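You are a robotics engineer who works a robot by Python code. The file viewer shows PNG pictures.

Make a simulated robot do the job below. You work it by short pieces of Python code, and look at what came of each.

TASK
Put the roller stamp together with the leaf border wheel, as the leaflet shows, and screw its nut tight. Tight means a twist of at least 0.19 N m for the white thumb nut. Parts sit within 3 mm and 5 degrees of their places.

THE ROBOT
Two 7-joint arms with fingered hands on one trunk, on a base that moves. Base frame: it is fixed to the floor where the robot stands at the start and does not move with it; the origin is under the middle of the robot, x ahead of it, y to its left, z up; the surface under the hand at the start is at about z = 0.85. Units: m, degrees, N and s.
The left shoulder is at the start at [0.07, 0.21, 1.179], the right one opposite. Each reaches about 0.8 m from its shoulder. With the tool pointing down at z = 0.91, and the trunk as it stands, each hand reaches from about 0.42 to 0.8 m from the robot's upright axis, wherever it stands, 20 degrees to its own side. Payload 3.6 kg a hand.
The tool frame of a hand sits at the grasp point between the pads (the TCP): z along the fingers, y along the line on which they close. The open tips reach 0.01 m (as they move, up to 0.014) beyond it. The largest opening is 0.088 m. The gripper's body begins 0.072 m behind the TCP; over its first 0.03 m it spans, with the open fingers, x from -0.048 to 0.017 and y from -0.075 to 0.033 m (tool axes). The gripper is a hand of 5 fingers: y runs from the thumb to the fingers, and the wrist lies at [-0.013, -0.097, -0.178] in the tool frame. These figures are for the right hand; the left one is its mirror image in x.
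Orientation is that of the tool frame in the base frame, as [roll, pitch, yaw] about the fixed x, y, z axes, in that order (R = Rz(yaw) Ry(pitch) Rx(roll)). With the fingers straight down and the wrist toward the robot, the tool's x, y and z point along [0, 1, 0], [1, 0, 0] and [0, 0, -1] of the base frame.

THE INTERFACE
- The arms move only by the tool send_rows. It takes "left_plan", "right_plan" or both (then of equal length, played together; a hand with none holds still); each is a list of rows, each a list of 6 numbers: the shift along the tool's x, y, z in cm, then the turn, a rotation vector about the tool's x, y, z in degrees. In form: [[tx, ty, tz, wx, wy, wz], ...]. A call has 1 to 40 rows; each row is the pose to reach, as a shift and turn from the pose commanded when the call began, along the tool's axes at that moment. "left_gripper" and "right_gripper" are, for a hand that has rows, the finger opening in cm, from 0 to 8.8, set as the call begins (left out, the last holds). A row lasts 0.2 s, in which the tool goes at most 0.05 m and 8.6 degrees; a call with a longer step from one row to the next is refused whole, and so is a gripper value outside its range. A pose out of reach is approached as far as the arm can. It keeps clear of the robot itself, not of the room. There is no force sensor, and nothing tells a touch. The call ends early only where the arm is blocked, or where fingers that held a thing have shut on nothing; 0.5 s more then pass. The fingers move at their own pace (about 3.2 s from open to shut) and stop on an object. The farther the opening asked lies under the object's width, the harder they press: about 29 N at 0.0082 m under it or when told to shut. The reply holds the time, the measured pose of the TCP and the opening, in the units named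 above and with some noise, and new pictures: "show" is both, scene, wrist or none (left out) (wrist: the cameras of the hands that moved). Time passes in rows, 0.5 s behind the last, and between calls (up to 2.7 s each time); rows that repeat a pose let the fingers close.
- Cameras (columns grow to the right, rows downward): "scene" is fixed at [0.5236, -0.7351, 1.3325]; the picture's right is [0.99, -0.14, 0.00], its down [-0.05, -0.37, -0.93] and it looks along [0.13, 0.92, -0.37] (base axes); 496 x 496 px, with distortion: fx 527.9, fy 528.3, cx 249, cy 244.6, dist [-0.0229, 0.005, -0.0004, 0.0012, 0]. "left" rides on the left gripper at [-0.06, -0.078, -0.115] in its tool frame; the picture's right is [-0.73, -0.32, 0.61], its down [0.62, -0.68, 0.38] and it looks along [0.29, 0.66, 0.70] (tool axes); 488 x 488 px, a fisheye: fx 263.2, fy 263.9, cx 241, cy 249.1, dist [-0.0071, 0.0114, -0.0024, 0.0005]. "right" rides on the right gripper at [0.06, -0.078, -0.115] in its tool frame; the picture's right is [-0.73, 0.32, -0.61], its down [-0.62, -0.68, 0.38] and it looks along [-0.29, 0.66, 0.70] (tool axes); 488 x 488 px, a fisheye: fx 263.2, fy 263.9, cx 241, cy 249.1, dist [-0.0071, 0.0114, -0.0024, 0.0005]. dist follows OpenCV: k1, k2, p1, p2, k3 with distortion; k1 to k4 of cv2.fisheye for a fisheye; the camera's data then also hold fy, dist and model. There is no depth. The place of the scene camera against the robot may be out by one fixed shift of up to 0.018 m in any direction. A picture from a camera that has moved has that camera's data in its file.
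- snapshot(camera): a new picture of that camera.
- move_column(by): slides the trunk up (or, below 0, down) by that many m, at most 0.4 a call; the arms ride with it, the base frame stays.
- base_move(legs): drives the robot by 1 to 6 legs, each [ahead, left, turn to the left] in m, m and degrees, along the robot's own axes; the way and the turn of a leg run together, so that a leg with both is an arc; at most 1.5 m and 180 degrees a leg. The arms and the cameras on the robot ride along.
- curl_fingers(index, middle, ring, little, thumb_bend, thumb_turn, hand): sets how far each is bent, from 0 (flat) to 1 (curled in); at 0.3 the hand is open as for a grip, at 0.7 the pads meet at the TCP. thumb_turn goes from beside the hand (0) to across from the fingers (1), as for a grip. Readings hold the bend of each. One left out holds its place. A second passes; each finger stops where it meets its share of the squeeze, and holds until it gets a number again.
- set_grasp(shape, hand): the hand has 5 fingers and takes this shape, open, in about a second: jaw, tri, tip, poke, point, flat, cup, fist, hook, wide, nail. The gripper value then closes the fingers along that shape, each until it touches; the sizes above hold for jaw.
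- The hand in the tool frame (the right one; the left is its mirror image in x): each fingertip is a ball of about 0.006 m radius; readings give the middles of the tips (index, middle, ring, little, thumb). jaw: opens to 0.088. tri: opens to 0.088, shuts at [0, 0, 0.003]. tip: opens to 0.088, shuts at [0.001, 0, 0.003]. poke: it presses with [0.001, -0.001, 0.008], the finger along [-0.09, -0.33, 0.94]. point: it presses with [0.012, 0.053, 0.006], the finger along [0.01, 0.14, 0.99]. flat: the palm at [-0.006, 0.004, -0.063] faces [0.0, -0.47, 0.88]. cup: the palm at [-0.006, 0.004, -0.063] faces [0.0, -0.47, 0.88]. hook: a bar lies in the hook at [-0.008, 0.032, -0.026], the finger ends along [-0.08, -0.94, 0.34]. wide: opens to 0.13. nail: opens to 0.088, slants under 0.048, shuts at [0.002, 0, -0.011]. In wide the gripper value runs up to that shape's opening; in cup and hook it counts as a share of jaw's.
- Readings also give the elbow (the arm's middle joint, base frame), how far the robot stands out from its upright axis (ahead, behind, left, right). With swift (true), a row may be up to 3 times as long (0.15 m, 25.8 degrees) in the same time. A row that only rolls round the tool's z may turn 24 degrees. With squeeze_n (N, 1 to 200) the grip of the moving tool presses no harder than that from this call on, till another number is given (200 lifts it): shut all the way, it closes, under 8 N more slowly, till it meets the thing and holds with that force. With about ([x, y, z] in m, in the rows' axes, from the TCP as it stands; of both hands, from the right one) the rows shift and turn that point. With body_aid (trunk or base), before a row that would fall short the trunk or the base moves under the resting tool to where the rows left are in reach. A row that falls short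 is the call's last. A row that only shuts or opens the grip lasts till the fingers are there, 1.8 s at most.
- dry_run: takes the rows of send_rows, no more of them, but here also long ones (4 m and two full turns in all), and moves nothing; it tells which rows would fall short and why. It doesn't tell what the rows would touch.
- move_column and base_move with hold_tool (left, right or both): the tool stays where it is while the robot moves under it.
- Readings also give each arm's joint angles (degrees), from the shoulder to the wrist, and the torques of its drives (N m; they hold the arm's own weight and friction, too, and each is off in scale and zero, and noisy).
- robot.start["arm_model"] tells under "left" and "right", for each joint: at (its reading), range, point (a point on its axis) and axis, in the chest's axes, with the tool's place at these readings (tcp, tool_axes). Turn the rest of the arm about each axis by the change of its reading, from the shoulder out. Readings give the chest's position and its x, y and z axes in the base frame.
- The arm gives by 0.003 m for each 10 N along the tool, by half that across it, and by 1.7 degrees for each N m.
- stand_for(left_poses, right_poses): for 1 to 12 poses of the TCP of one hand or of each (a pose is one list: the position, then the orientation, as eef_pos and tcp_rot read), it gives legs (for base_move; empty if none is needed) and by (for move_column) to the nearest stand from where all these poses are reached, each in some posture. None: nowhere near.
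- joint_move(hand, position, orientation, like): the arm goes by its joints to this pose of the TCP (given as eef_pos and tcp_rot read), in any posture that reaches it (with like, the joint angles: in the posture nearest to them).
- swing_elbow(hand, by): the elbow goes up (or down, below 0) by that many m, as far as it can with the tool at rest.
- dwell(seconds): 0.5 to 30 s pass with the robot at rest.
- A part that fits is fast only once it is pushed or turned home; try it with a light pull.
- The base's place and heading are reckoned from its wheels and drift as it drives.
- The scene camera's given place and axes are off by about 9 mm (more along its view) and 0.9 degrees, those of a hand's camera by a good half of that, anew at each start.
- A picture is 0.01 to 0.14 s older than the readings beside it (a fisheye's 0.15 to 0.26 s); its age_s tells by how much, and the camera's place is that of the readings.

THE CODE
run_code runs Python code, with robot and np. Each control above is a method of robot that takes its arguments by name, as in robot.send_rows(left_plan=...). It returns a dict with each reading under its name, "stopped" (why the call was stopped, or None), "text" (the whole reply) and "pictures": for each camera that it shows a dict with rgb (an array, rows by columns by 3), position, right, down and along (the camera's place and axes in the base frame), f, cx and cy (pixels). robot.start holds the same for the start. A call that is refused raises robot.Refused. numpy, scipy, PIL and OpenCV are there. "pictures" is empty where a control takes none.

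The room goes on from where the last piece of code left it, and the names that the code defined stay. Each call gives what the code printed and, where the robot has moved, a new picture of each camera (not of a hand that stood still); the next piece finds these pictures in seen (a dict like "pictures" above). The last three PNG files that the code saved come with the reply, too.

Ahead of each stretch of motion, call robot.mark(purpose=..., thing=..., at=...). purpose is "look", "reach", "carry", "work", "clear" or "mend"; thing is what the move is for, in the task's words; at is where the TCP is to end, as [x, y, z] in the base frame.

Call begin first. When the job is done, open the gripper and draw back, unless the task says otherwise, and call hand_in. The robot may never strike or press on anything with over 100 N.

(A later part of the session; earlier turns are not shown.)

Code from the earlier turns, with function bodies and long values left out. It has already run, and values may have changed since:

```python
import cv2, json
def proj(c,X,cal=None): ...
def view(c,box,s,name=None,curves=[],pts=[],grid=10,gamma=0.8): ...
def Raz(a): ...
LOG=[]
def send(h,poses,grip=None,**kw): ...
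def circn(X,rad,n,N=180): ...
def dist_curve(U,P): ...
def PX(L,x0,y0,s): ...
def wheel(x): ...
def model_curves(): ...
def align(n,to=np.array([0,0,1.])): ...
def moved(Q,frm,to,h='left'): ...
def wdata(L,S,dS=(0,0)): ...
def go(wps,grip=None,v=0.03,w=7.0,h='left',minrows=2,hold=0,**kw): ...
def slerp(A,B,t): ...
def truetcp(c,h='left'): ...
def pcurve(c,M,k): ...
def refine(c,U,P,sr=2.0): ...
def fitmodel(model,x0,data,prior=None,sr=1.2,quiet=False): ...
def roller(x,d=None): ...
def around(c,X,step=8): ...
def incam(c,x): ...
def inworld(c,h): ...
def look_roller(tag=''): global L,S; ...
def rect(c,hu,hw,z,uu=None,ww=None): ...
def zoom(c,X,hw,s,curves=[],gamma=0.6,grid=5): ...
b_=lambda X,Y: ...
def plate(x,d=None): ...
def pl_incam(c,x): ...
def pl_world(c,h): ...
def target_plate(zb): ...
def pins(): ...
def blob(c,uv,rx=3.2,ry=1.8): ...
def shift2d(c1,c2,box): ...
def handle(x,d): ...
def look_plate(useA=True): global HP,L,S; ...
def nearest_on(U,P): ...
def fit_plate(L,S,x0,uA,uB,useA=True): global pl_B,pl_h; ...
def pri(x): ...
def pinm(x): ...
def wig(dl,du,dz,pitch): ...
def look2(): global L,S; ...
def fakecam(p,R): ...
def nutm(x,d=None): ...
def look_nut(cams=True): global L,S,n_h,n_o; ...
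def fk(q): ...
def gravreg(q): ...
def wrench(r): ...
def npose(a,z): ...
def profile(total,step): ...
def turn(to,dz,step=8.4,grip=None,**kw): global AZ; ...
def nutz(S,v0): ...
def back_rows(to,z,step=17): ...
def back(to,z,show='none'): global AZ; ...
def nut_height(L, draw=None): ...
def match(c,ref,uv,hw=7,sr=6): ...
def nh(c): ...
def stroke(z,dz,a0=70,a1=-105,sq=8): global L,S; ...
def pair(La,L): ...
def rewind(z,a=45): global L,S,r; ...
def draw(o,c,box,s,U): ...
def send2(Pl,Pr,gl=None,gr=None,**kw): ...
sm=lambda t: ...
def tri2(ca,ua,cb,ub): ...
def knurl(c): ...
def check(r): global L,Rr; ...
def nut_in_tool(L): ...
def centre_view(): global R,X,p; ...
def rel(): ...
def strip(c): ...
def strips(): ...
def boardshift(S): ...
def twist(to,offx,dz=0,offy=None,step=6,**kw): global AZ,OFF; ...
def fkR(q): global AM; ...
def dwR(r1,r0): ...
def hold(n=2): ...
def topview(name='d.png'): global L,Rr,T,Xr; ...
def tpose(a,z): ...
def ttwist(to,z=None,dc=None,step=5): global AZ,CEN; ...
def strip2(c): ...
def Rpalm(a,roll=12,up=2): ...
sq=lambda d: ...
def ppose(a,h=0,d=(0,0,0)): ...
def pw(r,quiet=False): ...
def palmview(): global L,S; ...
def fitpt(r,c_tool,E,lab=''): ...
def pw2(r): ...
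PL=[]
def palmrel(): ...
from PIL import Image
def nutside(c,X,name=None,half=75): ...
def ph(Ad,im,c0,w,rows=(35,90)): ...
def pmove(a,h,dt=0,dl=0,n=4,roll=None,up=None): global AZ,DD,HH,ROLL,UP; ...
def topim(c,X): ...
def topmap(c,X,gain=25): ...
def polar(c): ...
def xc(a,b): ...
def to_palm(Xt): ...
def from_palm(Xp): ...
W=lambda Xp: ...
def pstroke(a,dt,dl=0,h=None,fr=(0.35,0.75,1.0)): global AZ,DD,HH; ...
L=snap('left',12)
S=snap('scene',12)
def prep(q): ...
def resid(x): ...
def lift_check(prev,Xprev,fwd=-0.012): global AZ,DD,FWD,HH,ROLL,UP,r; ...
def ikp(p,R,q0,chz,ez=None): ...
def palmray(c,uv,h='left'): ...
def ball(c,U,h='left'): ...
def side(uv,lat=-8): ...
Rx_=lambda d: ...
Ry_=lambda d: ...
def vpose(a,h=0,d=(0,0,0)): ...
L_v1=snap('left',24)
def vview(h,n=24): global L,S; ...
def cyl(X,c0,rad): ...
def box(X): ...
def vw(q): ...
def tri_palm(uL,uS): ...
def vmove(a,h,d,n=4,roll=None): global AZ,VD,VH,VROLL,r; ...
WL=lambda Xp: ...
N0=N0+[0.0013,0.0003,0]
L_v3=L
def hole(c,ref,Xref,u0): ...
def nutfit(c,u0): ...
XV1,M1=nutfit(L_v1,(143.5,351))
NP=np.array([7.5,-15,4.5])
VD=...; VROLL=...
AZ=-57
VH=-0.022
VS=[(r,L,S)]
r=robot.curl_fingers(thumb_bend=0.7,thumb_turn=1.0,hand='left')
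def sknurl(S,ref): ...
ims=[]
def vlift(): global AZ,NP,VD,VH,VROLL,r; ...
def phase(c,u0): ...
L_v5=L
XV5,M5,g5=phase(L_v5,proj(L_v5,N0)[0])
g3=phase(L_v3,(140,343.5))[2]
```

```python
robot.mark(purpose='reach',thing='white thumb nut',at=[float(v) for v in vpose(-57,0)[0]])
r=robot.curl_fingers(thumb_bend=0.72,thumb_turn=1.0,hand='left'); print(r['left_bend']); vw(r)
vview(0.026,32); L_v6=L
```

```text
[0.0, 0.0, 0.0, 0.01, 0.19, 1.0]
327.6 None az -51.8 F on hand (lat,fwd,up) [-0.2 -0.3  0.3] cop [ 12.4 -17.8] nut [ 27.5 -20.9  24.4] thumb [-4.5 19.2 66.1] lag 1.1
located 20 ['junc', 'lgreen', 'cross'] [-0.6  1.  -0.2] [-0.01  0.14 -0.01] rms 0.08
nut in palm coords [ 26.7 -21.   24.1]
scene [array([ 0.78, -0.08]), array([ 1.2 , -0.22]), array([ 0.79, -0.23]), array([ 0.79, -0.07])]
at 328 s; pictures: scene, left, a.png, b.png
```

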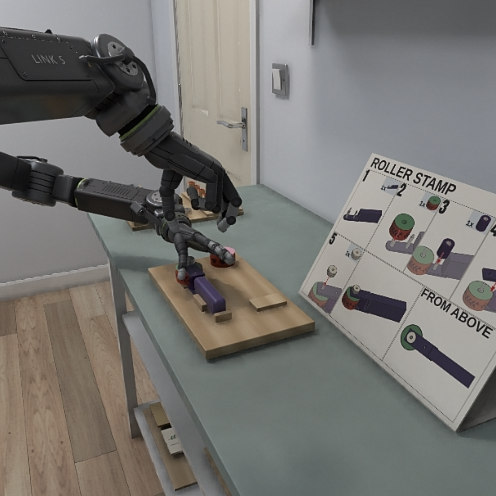

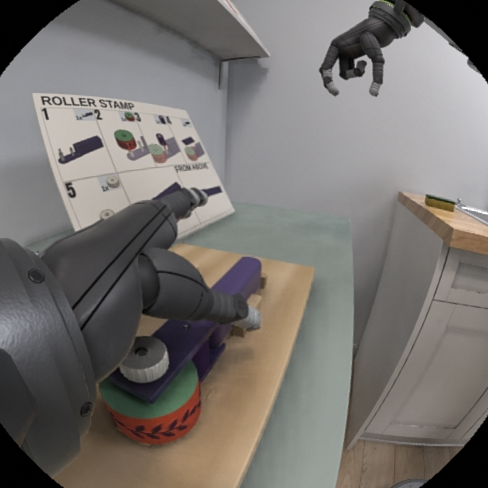

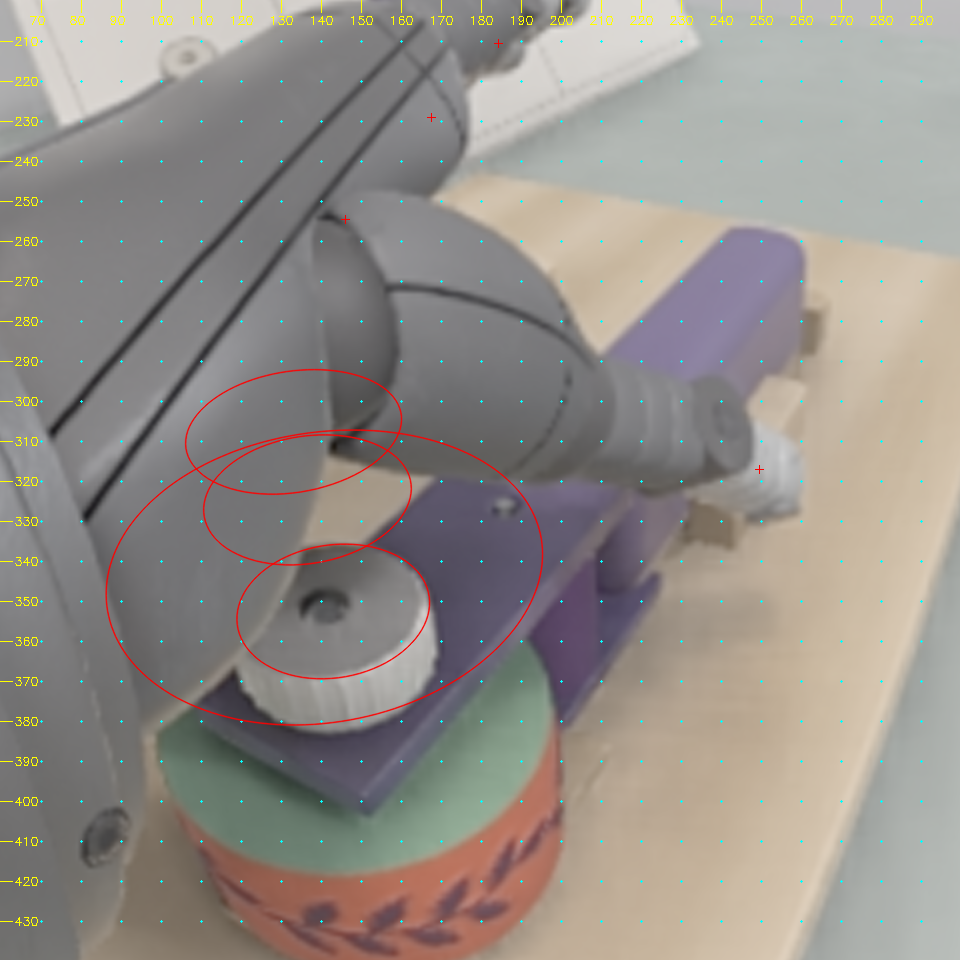

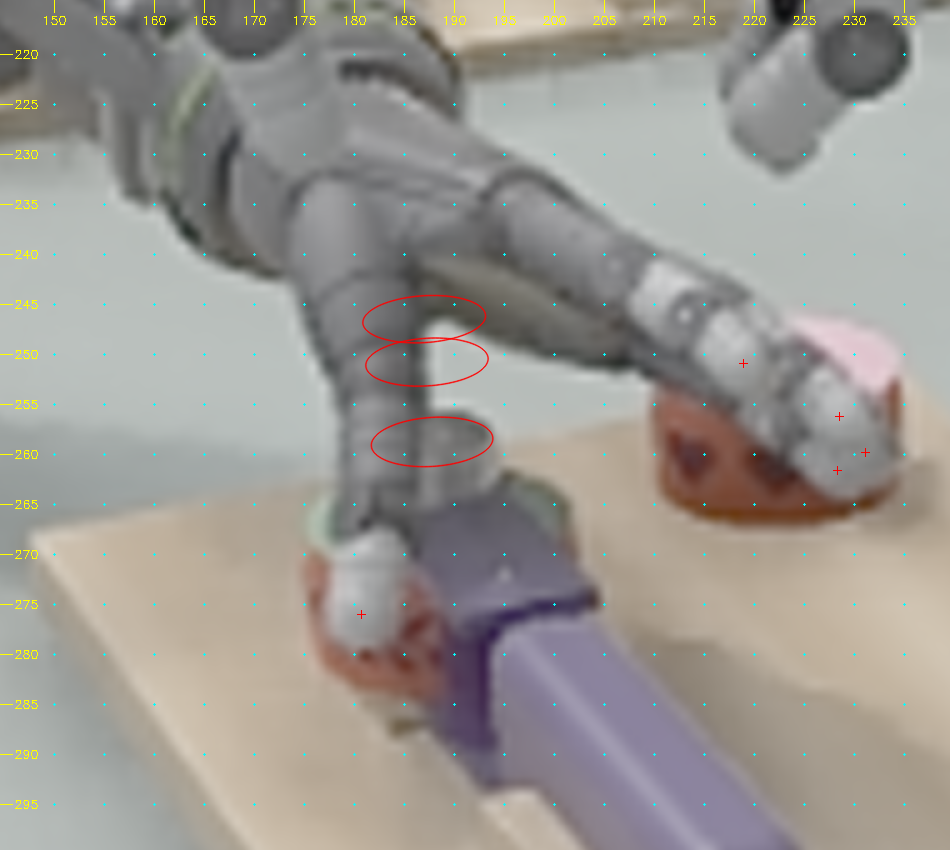

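```python
robot.mark(purpose='work',thing='white thumb nut',at=[float(v) for v in vpose(-74,0)[0]])
P_=[]
for a_,h in ((-53,0.019),(-54.5,0.010),(-55,0.003),(-55,-0.002),(-55,-0.007),(-55,-0.012),(-55,-0.017),(-55,-0.0195)):
    f=np.clip((-0.001-h)/0.0185,0,1); VROLL=43+3*f; VD=np.array([-0.0015-0.0015*f,0.0012+0.0023*f,0]); P_.append(vpose(a_,h,Raz(a_)@VD))
r=send('left',P_,show='none'); AZ=-55; VH=-0.0195; PL.append(r); F=vw(r); assert r['stopped'] is None
vview(0.0,32); VS=[(r,L,S)]
```

```text
t 329.8 stopped None cmd [0.5295 0.1385 0.8718] pos [0.5322, 0.1411, 0.8856] [150.2, 42.5, 34.1] w 0.0831
   tips [[-0.01, 0.0809, -0.02], [0.0091, 0.0889, -0.0171], [0.0275, 0.0821, -0.0205], [0.0453, 0.0632, -0.0303], [-0.0049, -0.0134, 0.0038]] bend [0.0, 0.0, 0.0, 0.01, 0.14, 1.0]
   tq [-4.99, 2.59, -8.71, -3.71, -3.27, 0.01, 0.08] q [41.3, 46.9, -54.2, 77.8, 136.0, -48.2, -42.7]
329.8 None az -54.8 F on hand (lat,fwd,up) [ 0.8 -3.7 38.2] cop [ 2.8 -0.7] nut [  7.3 -18.3   2.4] thumb [-10.9  16.1  67.1] lag 14.3
located 24 ['lgreen', 'lnut', 'cross'] [-0.3  0.3 -0.1] [-0.14  0.16 -0.13] rms 0.07
nut in palm coords [  6.9 -16.8   2.1]
scene [array([0.92, 0.01]), array([ 0.75, -0.22]), array([ 0.83, -0.27]), array([ 0.75, -0.05])]
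at 330 s; pictures: scene, right, left, a.png, b.png
```

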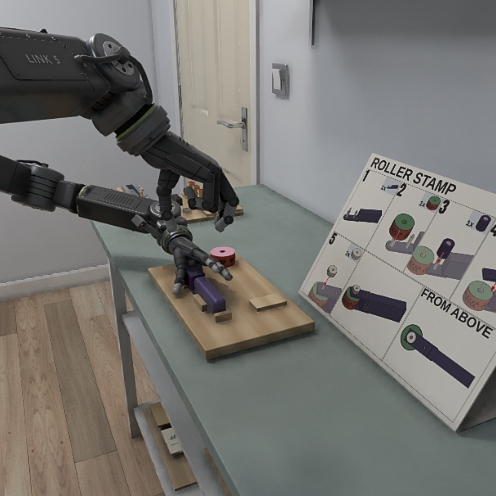

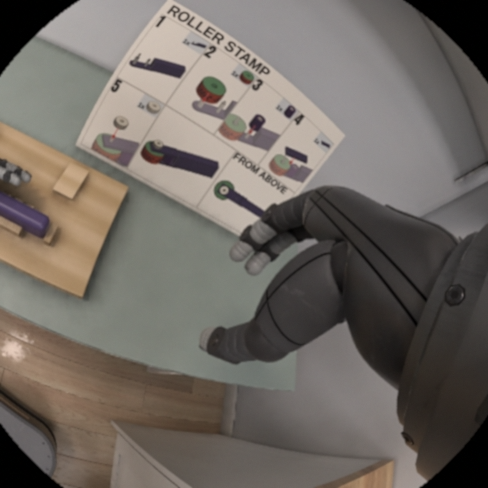

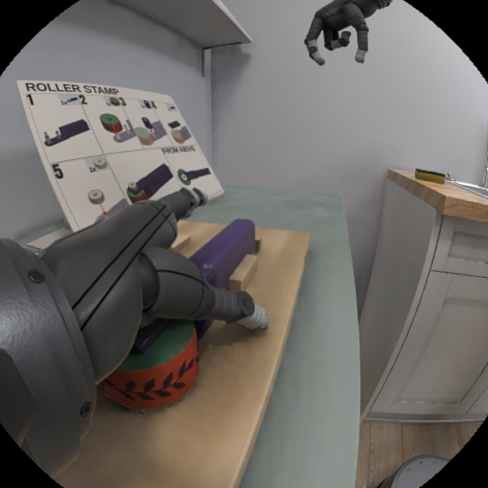

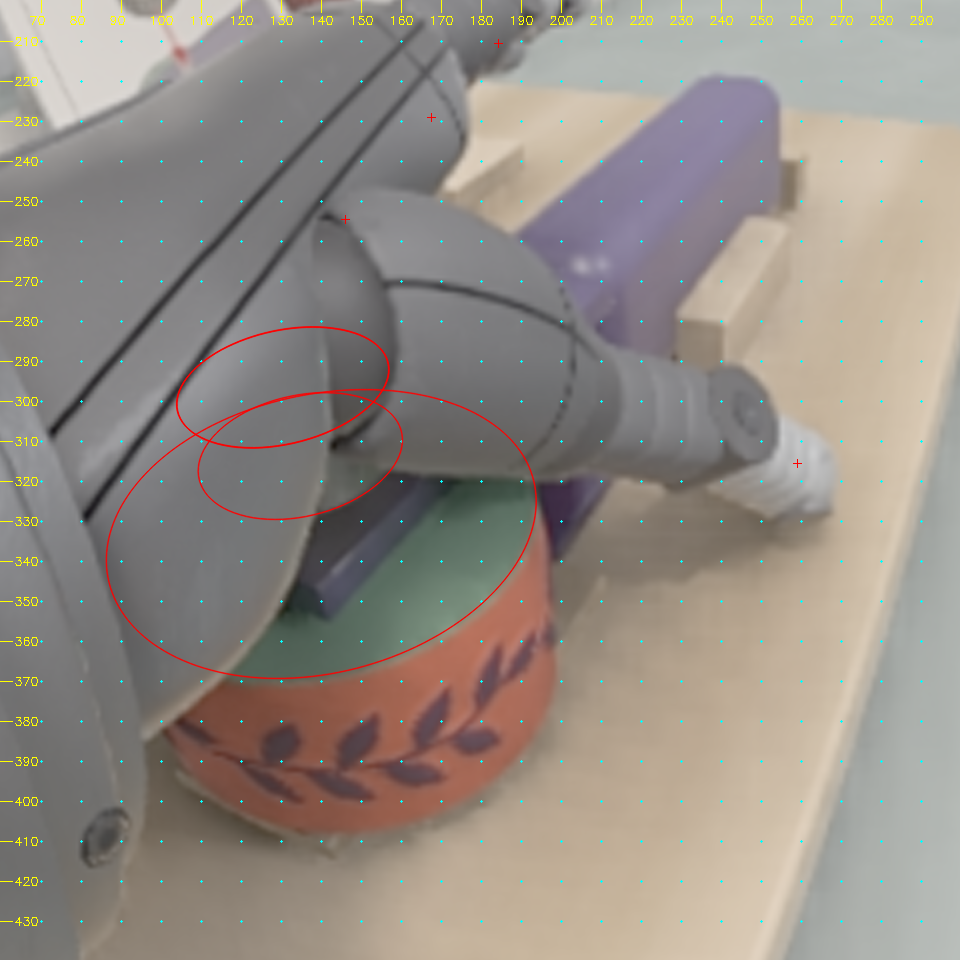

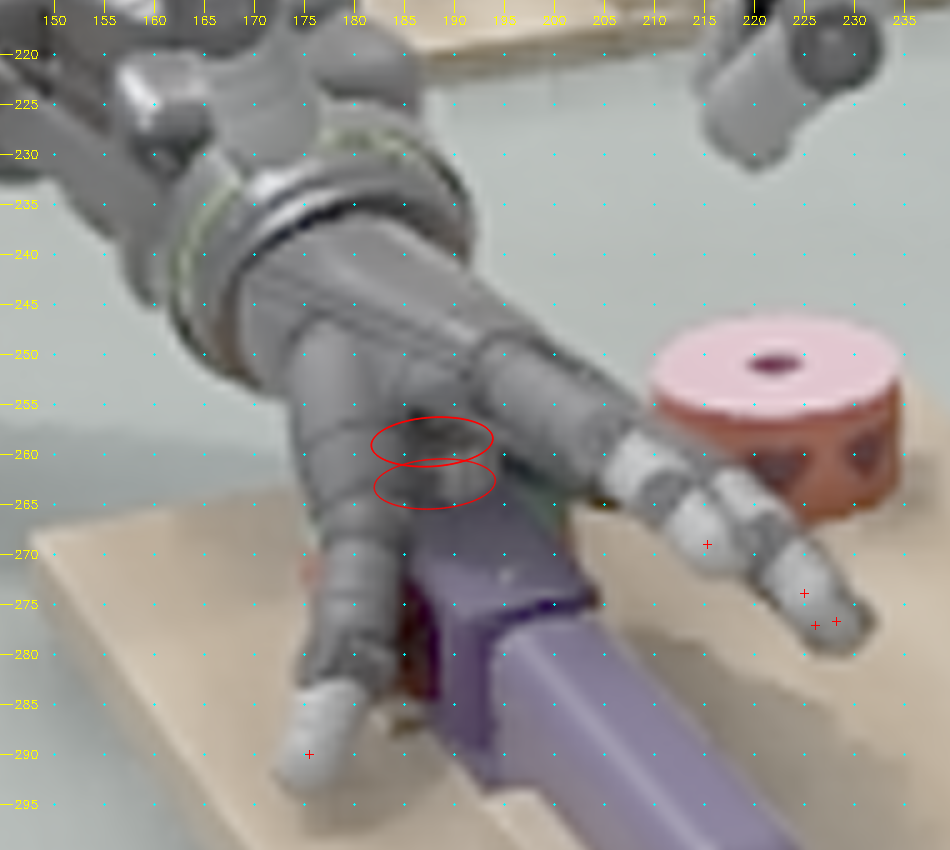

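```python
def gapview():
    ims=[]
    for q,c,_ in VS:
        a=cv2.resize(c['rgb'][303:333,135:165].astype(float),(240,240),interpolation=cv2.INTER_CUBIC); m=np.median(a[100:160,70:120]); ims.append(np.clip((a/m-1)*300+140,0,255).astype(np.uint8))
    ims2=[cv2.resize(np.clip((S_['rgb'][253:277,177:201].astype(float)-20)*2.6,0,255).astype(np.uint8),(240,240),interpolation=cv2.INTER_NEAREST) for q,c,S_ in VS]
    Image.fromarray(np.r_[np.concatenate(ims,1),np.concatenate(ims2,1)]).save('c.png')
    for q,c,S_ in VS: print(q['time'],sknurl(S_,VS[0][2]))
vmove(-61,-0.0212,[-0.003,-0.001,0],n=3,roll=46.7)
vview(0.0,48); VS.append((r,L,S)); gapview()
```

```text
331.0 None az -60.9 F on hand (lat,fwd,up) [ 4.3  3.7 35.4] cop [ 5.3 -5.7] nut [  5.6 -17.4   1. ] thumb [-18.2  15.9  66.8] lag 14.0
[0.0, 0.0, 0.0, 0.01, 0.17, 1.0] [150.6, 43.4, 28.2]
located 22 ['lgreen', 'lnut', 'cross'] [ 0.2 -0.5  0.1] [-0.06  0.14  0.2 ] rms 0.06
nut in palm coords [  4.6 -15.5   1.6]
scene [array([0.84, 0.  ]), array([-1.66, -0.9 ]), array([ 0.82, -0.26]), array([ 0.73, -0.05])]
329.8 (array([ 0., -0.]), np.float64(5.4), np.float64(4.1), array([ 0.2, -0.6, -0.1, -1. , -0.6, -3. ,  1.3,  4.6, -2.8,  2.4, -0.3]))
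331.0 (array([-0.08, -0.  ]), np.float64(1.5), np.float64(14.5), array([ 0.1,  0.9, -2.4, -2.5, -1. ,  6.2, -4.2,  6.9, -5.5,  4. , -1.5]))
at 331 s; pictures: scene, left, a.png, b.png, c.png
```

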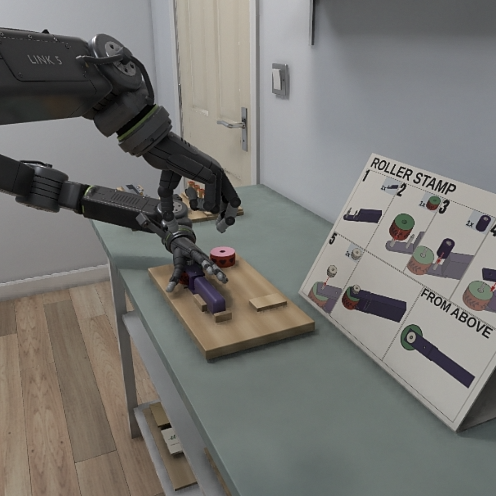

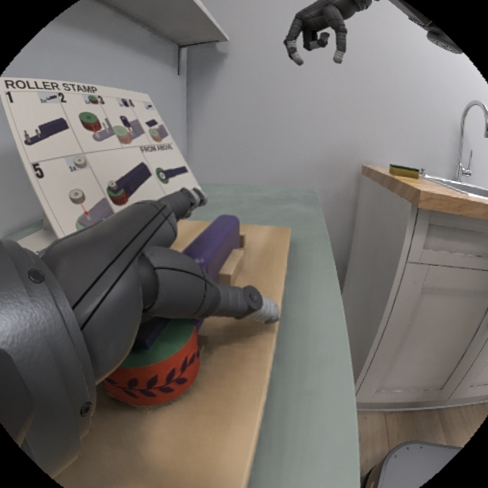

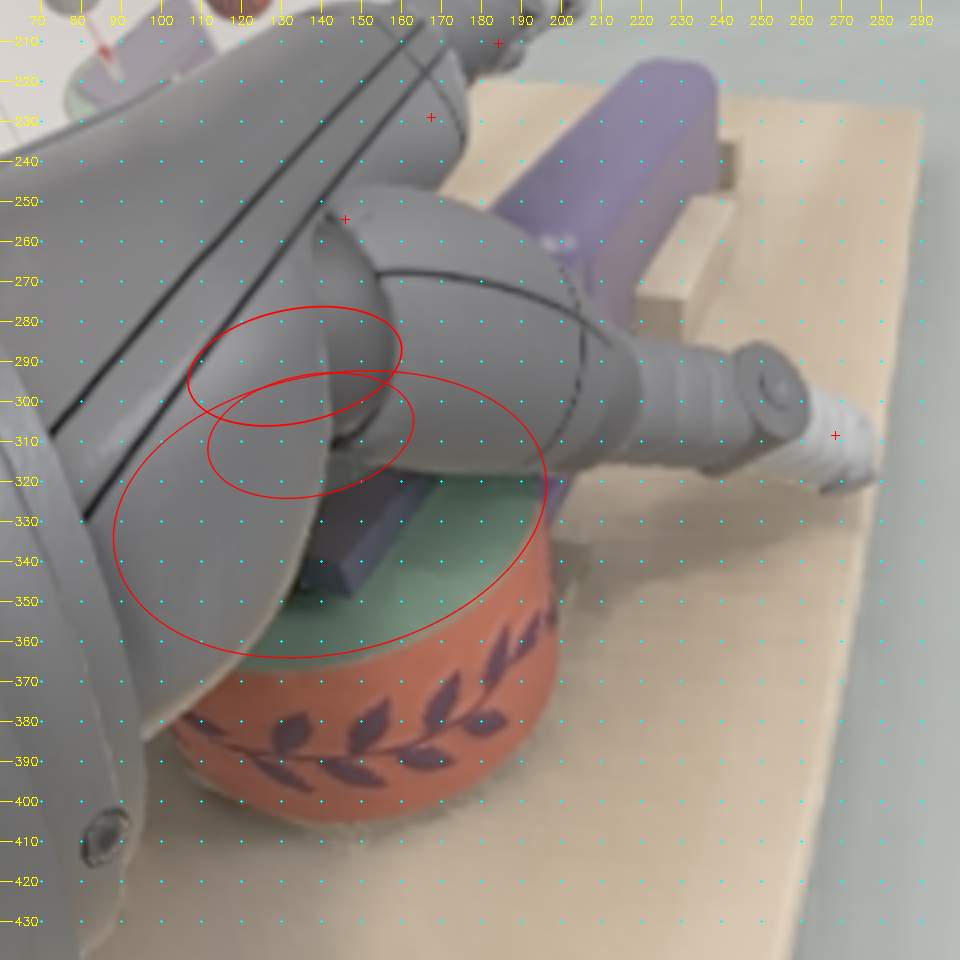

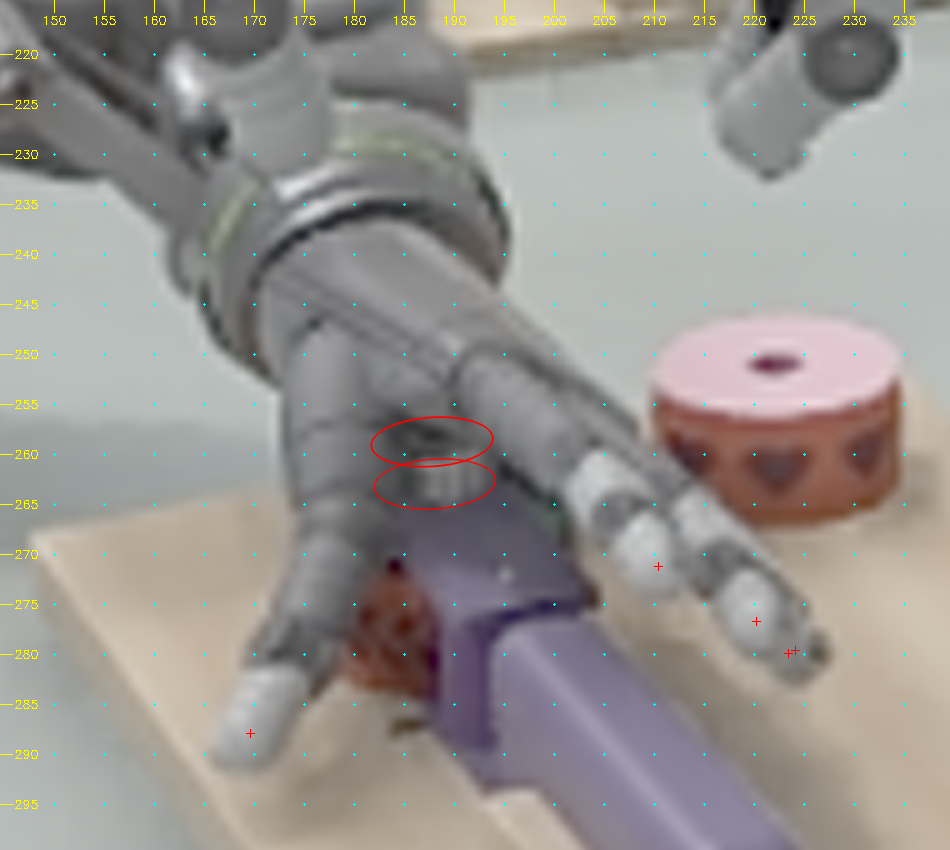

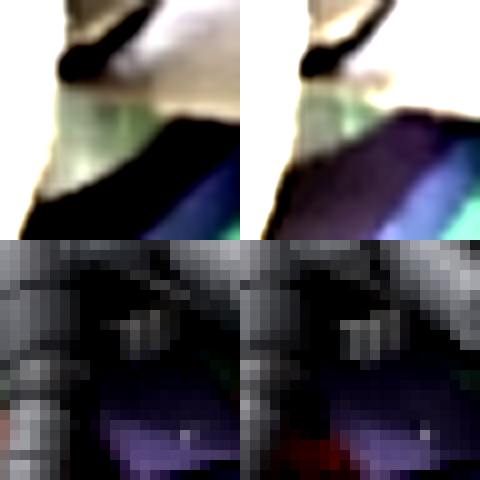

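```python
for r_,p_,R_ in LOG:
    if r_['time']<150 and 'left_fingertips' in r_:
        t=np.array(r_['left_fingertips'])*1000
        print(r_['time'],r_['left_shape'],'pos',r_['left_eef_pos'],'I',t[0].round(1),'T',t[4].round(1),'w',r_['left_width'],'F',(wrench(r_)[0][:3]@R_).round(1))
import linecache,re
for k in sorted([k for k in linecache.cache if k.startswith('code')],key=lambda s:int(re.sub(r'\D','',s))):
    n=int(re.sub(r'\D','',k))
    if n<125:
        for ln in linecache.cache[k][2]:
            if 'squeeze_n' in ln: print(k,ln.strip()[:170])
```

```text
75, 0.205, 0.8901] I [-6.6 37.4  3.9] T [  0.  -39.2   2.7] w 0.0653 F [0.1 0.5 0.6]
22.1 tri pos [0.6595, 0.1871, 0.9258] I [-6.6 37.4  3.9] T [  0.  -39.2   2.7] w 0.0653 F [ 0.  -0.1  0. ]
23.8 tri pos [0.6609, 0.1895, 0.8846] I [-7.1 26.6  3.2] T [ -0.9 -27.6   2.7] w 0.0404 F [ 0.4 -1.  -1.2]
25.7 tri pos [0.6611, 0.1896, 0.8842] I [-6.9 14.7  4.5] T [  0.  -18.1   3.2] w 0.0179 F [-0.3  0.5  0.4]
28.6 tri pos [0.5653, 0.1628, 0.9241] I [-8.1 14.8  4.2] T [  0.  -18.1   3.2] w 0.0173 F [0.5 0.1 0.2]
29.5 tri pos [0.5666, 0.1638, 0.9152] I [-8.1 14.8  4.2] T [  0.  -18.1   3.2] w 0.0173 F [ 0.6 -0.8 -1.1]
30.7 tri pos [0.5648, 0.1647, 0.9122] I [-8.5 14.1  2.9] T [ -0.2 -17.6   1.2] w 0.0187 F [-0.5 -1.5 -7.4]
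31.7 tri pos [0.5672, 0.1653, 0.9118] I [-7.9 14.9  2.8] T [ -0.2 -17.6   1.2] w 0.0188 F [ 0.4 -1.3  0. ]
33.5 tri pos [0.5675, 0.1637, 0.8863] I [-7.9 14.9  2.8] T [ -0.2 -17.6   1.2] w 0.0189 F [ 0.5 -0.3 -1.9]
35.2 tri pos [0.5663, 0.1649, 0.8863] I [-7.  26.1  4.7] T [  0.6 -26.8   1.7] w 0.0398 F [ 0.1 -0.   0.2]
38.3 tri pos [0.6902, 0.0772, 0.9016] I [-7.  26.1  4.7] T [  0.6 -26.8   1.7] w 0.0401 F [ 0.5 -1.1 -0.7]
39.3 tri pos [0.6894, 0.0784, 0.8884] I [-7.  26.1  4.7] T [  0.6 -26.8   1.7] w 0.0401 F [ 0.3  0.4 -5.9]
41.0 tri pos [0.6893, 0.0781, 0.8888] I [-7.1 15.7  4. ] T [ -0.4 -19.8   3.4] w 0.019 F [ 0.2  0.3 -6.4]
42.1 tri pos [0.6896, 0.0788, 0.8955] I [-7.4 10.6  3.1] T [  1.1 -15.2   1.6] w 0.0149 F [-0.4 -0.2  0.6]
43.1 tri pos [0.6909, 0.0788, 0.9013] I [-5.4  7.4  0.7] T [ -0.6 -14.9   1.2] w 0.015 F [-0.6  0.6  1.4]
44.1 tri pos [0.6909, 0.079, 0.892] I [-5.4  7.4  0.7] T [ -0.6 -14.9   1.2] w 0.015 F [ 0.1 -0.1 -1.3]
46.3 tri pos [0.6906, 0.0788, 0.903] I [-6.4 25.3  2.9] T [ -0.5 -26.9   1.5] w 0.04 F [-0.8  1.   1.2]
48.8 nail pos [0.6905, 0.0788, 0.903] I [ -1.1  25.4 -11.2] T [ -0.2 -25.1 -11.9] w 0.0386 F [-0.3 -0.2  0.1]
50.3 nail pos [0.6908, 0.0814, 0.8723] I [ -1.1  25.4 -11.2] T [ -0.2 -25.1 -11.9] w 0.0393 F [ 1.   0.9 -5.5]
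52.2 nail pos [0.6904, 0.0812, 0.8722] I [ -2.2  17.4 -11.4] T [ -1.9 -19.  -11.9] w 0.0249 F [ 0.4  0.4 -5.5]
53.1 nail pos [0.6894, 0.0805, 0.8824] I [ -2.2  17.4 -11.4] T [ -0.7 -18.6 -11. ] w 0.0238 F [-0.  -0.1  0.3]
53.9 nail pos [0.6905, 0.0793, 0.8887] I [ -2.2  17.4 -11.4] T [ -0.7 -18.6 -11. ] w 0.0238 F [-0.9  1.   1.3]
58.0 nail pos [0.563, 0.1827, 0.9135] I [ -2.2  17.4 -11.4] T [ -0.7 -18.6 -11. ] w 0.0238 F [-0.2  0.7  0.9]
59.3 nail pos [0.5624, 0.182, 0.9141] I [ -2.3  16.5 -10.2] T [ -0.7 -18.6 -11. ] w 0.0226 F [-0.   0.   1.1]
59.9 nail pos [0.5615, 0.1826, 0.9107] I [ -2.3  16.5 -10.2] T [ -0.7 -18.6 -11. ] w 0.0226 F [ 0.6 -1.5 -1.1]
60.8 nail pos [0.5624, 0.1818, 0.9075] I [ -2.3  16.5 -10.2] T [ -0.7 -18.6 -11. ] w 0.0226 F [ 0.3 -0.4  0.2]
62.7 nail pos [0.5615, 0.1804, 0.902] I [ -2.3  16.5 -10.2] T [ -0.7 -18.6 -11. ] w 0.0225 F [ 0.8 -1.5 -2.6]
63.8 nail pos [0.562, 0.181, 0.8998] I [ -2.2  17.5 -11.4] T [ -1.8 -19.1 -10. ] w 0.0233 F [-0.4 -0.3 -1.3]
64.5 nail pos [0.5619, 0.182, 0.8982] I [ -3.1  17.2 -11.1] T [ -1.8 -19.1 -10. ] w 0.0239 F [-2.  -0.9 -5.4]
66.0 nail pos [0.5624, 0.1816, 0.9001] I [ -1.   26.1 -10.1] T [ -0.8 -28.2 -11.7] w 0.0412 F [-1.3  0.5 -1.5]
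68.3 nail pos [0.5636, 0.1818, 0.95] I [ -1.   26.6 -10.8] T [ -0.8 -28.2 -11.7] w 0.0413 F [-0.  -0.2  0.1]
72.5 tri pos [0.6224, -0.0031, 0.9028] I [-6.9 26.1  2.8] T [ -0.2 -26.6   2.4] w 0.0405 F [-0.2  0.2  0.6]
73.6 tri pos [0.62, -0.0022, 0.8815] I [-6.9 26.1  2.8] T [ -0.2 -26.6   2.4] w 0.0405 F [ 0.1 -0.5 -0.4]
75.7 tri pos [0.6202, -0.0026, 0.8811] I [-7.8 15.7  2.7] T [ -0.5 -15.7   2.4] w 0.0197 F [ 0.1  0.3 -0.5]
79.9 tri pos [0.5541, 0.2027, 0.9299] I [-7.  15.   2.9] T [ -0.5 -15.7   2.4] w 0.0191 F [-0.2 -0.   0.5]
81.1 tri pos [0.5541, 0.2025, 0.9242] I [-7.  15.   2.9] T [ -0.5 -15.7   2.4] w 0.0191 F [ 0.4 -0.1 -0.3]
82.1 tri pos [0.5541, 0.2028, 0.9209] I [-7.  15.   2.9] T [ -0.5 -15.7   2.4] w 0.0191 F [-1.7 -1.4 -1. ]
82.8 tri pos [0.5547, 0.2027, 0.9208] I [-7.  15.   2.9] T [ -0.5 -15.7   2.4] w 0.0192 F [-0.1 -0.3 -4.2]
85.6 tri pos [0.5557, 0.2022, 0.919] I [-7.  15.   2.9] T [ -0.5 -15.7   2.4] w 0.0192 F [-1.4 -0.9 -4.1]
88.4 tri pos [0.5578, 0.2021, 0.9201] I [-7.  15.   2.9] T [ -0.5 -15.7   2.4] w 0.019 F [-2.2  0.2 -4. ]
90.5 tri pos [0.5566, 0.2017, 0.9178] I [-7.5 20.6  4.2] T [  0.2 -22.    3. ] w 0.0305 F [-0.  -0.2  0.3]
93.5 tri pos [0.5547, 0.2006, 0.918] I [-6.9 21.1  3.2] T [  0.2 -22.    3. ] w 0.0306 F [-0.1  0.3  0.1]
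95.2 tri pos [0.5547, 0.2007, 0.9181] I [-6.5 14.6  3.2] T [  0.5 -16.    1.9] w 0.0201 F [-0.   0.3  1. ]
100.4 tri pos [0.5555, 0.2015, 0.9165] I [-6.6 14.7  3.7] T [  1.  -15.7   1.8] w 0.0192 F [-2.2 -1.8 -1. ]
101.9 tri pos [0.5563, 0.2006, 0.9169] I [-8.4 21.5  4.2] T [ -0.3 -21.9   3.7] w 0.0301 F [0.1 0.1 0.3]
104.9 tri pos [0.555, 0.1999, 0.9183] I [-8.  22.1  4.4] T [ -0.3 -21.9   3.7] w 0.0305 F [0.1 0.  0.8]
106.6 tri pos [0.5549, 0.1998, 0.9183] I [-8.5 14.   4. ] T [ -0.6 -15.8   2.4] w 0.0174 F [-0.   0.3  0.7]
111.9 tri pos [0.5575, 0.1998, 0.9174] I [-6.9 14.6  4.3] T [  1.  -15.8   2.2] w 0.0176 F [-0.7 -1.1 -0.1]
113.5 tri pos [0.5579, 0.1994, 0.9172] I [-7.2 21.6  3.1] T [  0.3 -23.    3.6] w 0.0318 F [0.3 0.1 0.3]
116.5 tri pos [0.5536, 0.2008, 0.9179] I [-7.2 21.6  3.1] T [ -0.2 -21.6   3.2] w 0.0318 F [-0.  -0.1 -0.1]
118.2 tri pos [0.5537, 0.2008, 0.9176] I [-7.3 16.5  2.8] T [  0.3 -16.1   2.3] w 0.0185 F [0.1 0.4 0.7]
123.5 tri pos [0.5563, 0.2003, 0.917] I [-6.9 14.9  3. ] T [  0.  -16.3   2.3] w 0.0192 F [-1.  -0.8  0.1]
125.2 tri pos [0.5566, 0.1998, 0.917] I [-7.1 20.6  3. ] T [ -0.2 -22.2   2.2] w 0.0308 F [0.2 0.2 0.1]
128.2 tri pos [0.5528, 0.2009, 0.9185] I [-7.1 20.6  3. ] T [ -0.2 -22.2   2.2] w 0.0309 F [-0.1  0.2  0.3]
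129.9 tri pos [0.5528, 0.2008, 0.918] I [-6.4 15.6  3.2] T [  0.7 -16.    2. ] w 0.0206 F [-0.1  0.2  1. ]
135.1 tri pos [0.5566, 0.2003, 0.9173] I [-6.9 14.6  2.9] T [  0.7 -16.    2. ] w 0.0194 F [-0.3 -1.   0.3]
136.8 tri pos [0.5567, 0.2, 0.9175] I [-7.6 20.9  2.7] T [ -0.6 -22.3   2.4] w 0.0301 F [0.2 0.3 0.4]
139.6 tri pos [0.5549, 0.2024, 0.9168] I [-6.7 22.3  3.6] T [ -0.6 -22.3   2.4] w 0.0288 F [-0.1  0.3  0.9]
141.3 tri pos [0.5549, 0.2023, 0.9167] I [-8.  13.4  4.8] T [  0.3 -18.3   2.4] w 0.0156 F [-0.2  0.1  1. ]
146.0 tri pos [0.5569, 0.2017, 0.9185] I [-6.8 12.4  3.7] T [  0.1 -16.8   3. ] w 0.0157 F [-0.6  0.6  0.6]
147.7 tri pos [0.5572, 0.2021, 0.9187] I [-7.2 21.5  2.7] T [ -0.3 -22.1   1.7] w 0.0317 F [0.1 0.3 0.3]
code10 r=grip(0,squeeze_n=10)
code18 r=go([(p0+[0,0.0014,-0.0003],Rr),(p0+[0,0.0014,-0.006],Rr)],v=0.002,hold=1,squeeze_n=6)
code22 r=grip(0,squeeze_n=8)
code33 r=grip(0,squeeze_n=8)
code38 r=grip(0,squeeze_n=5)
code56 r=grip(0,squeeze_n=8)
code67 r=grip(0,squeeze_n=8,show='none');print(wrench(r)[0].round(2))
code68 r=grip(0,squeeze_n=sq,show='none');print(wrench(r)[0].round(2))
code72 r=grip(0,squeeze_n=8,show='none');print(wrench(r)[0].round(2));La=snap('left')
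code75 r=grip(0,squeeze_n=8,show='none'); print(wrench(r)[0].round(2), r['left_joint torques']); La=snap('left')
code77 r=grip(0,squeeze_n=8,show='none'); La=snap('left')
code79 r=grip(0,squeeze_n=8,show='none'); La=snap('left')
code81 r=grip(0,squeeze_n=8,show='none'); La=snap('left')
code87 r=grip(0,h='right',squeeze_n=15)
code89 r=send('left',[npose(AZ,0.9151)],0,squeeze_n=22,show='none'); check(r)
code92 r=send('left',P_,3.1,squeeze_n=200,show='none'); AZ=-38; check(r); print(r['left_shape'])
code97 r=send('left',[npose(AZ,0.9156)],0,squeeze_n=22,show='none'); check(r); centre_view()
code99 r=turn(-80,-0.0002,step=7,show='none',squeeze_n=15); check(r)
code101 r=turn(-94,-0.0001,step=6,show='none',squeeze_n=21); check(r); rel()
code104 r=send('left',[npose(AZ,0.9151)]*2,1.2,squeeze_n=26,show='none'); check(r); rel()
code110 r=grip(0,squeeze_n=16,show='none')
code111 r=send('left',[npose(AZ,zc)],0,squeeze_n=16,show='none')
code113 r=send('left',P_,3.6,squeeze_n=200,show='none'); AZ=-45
at 331 s; pictures: none, as the robot has not moved
```

```python
for r_,p_,R_ in LOG:
    if r_['time']<22 or 28<r_['time']<34 or 79<r_['time']<101:
        print(r_['time'],'cmd z',p_[2].round(4),'z',r_['left_eef_pos'][2],'yaw',r_['left_tcp_rot'][2],'w',r_['left_width'],'F',(wrench(r_)[0][:3]@R_).round(1))
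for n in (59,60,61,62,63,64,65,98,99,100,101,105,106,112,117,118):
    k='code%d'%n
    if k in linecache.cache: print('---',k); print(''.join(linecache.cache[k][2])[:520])
```

```text
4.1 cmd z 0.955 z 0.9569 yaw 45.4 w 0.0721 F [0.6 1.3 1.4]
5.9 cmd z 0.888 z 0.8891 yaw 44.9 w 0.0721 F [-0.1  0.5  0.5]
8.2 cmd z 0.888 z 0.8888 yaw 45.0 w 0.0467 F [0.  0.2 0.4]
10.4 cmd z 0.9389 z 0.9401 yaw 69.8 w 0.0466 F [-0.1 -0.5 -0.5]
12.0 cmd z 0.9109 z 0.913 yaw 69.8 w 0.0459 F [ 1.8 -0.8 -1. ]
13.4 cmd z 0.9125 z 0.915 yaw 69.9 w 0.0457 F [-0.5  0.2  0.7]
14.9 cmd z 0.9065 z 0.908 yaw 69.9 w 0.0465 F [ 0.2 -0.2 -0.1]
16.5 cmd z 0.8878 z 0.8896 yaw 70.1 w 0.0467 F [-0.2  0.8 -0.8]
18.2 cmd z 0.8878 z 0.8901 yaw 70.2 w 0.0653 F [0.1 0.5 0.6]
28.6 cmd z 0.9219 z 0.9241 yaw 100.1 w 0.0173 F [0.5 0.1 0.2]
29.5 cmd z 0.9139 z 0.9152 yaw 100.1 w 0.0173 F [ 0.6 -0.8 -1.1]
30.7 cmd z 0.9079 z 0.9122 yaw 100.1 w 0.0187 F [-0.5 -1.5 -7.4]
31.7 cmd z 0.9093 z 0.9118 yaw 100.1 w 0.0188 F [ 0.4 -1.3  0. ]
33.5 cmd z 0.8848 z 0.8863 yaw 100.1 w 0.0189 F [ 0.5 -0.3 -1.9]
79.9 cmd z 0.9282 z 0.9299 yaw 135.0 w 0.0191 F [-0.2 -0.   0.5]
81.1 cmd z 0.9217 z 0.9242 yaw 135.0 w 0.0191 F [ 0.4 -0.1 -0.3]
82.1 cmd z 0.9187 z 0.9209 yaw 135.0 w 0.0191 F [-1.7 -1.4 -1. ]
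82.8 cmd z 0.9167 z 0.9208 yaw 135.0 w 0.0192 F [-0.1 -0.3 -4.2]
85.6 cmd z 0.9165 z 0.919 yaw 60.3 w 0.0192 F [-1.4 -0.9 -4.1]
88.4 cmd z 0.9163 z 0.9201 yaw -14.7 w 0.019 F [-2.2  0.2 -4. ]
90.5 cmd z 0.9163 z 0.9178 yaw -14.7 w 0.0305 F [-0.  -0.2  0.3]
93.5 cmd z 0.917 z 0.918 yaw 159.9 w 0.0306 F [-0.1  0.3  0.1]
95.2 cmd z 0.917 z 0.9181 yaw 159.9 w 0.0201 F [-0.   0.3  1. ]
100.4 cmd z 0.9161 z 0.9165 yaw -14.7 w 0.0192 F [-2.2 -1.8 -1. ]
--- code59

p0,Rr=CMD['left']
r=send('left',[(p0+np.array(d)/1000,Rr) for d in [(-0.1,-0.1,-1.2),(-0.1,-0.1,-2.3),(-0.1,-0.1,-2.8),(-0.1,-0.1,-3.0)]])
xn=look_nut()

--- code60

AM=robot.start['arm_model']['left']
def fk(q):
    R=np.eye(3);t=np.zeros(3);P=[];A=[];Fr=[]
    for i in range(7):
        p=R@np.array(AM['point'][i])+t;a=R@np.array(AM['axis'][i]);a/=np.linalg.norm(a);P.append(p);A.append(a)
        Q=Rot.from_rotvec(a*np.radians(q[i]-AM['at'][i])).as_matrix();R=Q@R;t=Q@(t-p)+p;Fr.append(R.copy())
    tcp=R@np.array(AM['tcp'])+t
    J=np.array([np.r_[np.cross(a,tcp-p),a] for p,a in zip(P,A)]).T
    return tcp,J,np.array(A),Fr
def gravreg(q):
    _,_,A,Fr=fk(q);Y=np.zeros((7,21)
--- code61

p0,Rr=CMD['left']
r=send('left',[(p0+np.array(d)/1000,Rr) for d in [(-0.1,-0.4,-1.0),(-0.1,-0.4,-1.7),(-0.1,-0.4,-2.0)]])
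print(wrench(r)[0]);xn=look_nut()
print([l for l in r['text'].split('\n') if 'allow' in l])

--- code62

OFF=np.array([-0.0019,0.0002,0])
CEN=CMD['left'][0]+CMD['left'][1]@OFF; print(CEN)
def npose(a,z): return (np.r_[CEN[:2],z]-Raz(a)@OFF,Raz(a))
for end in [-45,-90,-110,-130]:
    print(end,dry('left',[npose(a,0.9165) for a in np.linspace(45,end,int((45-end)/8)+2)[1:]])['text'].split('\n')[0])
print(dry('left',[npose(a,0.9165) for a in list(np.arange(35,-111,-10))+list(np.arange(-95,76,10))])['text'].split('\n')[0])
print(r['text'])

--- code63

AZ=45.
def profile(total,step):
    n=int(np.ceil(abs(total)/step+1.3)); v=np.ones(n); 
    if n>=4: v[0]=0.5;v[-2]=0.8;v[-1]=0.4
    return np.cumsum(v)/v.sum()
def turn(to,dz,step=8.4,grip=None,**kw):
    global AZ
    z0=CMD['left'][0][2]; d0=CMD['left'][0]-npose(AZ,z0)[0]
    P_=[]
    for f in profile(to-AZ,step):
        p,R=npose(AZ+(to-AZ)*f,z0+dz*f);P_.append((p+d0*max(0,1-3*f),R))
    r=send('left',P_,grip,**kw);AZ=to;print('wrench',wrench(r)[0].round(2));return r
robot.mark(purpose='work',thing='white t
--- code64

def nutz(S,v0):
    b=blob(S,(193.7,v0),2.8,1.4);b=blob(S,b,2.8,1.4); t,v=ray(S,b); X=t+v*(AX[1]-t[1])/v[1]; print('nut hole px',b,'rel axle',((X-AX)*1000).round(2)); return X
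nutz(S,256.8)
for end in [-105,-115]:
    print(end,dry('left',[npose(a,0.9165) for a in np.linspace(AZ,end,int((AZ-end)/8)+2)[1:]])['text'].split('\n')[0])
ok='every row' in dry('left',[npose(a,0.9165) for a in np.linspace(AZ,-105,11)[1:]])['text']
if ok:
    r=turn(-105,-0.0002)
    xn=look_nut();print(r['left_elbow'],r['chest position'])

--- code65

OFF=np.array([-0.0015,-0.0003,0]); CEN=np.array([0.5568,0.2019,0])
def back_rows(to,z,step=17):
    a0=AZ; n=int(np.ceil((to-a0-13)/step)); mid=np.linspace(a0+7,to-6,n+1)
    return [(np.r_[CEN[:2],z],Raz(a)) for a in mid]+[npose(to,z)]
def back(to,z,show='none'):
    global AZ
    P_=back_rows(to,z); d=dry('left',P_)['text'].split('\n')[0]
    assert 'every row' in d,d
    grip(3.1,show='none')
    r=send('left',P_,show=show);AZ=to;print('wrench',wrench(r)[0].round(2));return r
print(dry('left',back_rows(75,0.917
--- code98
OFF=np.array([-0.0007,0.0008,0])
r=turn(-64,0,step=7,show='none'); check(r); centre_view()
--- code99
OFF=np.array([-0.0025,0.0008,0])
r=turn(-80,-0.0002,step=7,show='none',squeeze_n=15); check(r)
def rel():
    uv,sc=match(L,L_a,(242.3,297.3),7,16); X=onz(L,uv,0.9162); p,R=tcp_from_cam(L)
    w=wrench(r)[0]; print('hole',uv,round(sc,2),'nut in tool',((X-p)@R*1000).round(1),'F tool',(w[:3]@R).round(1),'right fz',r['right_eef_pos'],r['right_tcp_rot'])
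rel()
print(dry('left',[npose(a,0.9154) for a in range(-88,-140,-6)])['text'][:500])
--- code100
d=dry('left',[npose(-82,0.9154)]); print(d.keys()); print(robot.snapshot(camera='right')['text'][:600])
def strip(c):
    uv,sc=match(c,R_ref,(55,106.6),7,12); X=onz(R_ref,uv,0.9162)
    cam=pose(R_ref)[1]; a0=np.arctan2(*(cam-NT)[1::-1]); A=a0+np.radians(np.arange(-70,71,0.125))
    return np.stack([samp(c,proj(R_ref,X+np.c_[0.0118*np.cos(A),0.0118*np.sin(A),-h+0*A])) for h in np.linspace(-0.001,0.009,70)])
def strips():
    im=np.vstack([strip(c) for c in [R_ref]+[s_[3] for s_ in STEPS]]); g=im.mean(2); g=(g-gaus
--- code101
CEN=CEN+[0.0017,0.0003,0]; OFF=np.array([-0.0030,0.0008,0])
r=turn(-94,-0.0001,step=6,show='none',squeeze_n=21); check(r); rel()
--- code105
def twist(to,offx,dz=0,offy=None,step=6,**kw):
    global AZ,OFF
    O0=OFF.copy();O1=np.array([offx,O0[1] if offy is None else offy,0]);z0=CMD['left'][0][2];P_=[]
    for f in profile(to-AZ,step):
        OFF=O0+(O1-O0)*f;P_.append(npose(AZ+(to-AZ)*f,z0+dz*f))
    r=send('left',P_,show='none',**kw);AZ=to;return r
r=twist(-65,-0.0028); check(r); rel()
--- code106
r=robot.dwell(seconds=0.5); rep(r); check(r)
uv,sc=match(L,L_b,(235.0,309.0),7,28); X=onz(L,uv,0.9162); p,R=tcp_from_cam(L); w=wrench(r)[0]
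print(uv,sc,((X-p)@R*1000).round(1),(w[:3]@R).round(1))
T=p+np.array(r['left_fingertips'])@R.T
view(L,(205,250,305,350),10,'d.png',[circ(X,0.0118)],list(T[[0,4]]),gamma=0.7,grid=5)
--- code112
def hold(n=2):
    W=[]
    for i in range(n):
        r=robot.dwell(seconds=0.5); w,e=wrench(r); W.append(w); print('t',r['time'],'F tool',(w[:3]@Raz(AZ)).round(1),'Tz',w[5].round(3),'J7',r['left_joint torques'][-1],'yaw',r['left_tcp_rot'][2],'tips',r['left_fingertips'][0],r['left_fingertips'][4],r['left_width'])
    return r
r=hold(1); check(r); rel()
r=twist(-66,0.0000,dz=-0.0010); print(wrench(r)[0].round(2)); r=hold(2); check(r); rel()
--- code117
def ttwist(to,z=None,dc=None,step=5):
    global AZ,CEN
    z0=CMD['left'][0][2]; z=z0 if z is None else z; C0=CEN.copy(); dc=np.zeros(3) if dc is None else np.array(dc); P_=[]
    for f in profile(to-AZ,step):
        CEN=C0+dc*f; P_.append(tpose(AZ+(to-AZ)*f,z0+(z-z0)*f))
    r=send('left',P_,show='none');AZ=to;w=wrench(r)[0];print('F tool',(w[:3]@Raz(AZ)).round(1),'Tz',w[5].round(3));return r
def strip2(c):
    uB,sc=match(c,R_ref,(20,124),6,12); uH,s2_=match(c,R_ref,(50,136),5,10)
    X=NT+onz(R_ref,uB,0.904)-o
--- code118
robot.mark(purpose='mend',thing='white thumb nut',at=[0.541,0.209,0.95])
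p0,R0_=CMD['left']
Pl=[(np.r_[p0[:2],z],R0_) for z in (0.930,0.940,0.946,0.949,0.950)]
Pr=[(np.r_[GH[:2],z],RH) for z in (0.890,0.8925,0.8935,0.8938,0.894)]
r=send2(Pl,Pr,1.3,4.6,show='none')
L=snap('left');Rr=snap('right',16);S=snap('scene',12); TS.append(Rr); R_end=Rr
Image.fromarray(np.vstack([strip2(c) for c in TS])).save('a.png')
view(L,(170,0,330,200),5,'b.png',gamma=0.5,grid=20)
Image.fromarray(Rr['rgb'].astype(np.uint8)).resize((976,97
at 331 s; pictures: none, as the robot has not moved
```

```python
vmove(-64,-0.023,[-0.0075,0.0052,0],n=4,roll=46.7)
vview(0.0,48); VS.append((r,L,S)); gapview()
```

```text
332.5 None az -63.5 F on hand (lat,fwd,up) [10.1 -6.2 40.5] cop [-0.6 -7. ] nut [  5.3 -16.6   0.5] thumb [-16.8  14.6  67.8] lag 17.3
[0.0, 0.0, 0.0, 0.01, 0.16, 1.0] [150.3, 43.7, 25.4]
located 22 ['lgreen', 'lnut', 'cross'] [0.2 1.  0.1] [0.04 0.08 0.03] rms 0.06
nut in palm coords [  4.8 -15.7  -0. ]
scene [array([0.89, 0.1 ]), array([-0.84, -0.9 ]), array([ 0.82, -0.24]), array([ 0.73, -0.05])]
329.8 (array([ 0., -0.]), np.float64(5.4), np.float64(4.1), array([ 0.2, -0.6, -0.1, -1. , -0.6, -3. ,  1.3,  4.6, -2.8,  2.4, -0.3]))
331.0 (array([-0.08, -0.  ]), np.float64(1.5), np.float64(14.5), array([ 0.1,  0.9, -2.4, -2.5, -1. ,  6.2, -4.2,  6.9, -5.5,  4. , -1.5]))
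332.5 (array([-0.05,  0.07]), np.float64(2.0), np.float64(13.5), array([-4.7,  0.5,  3.4, -2. ,  0.1,  3.9, -4.7,  7.5, -4.5,  1. , -0.7]))
at 332 s; pictures: scene, right, left, a.png, b.png, c.png
```

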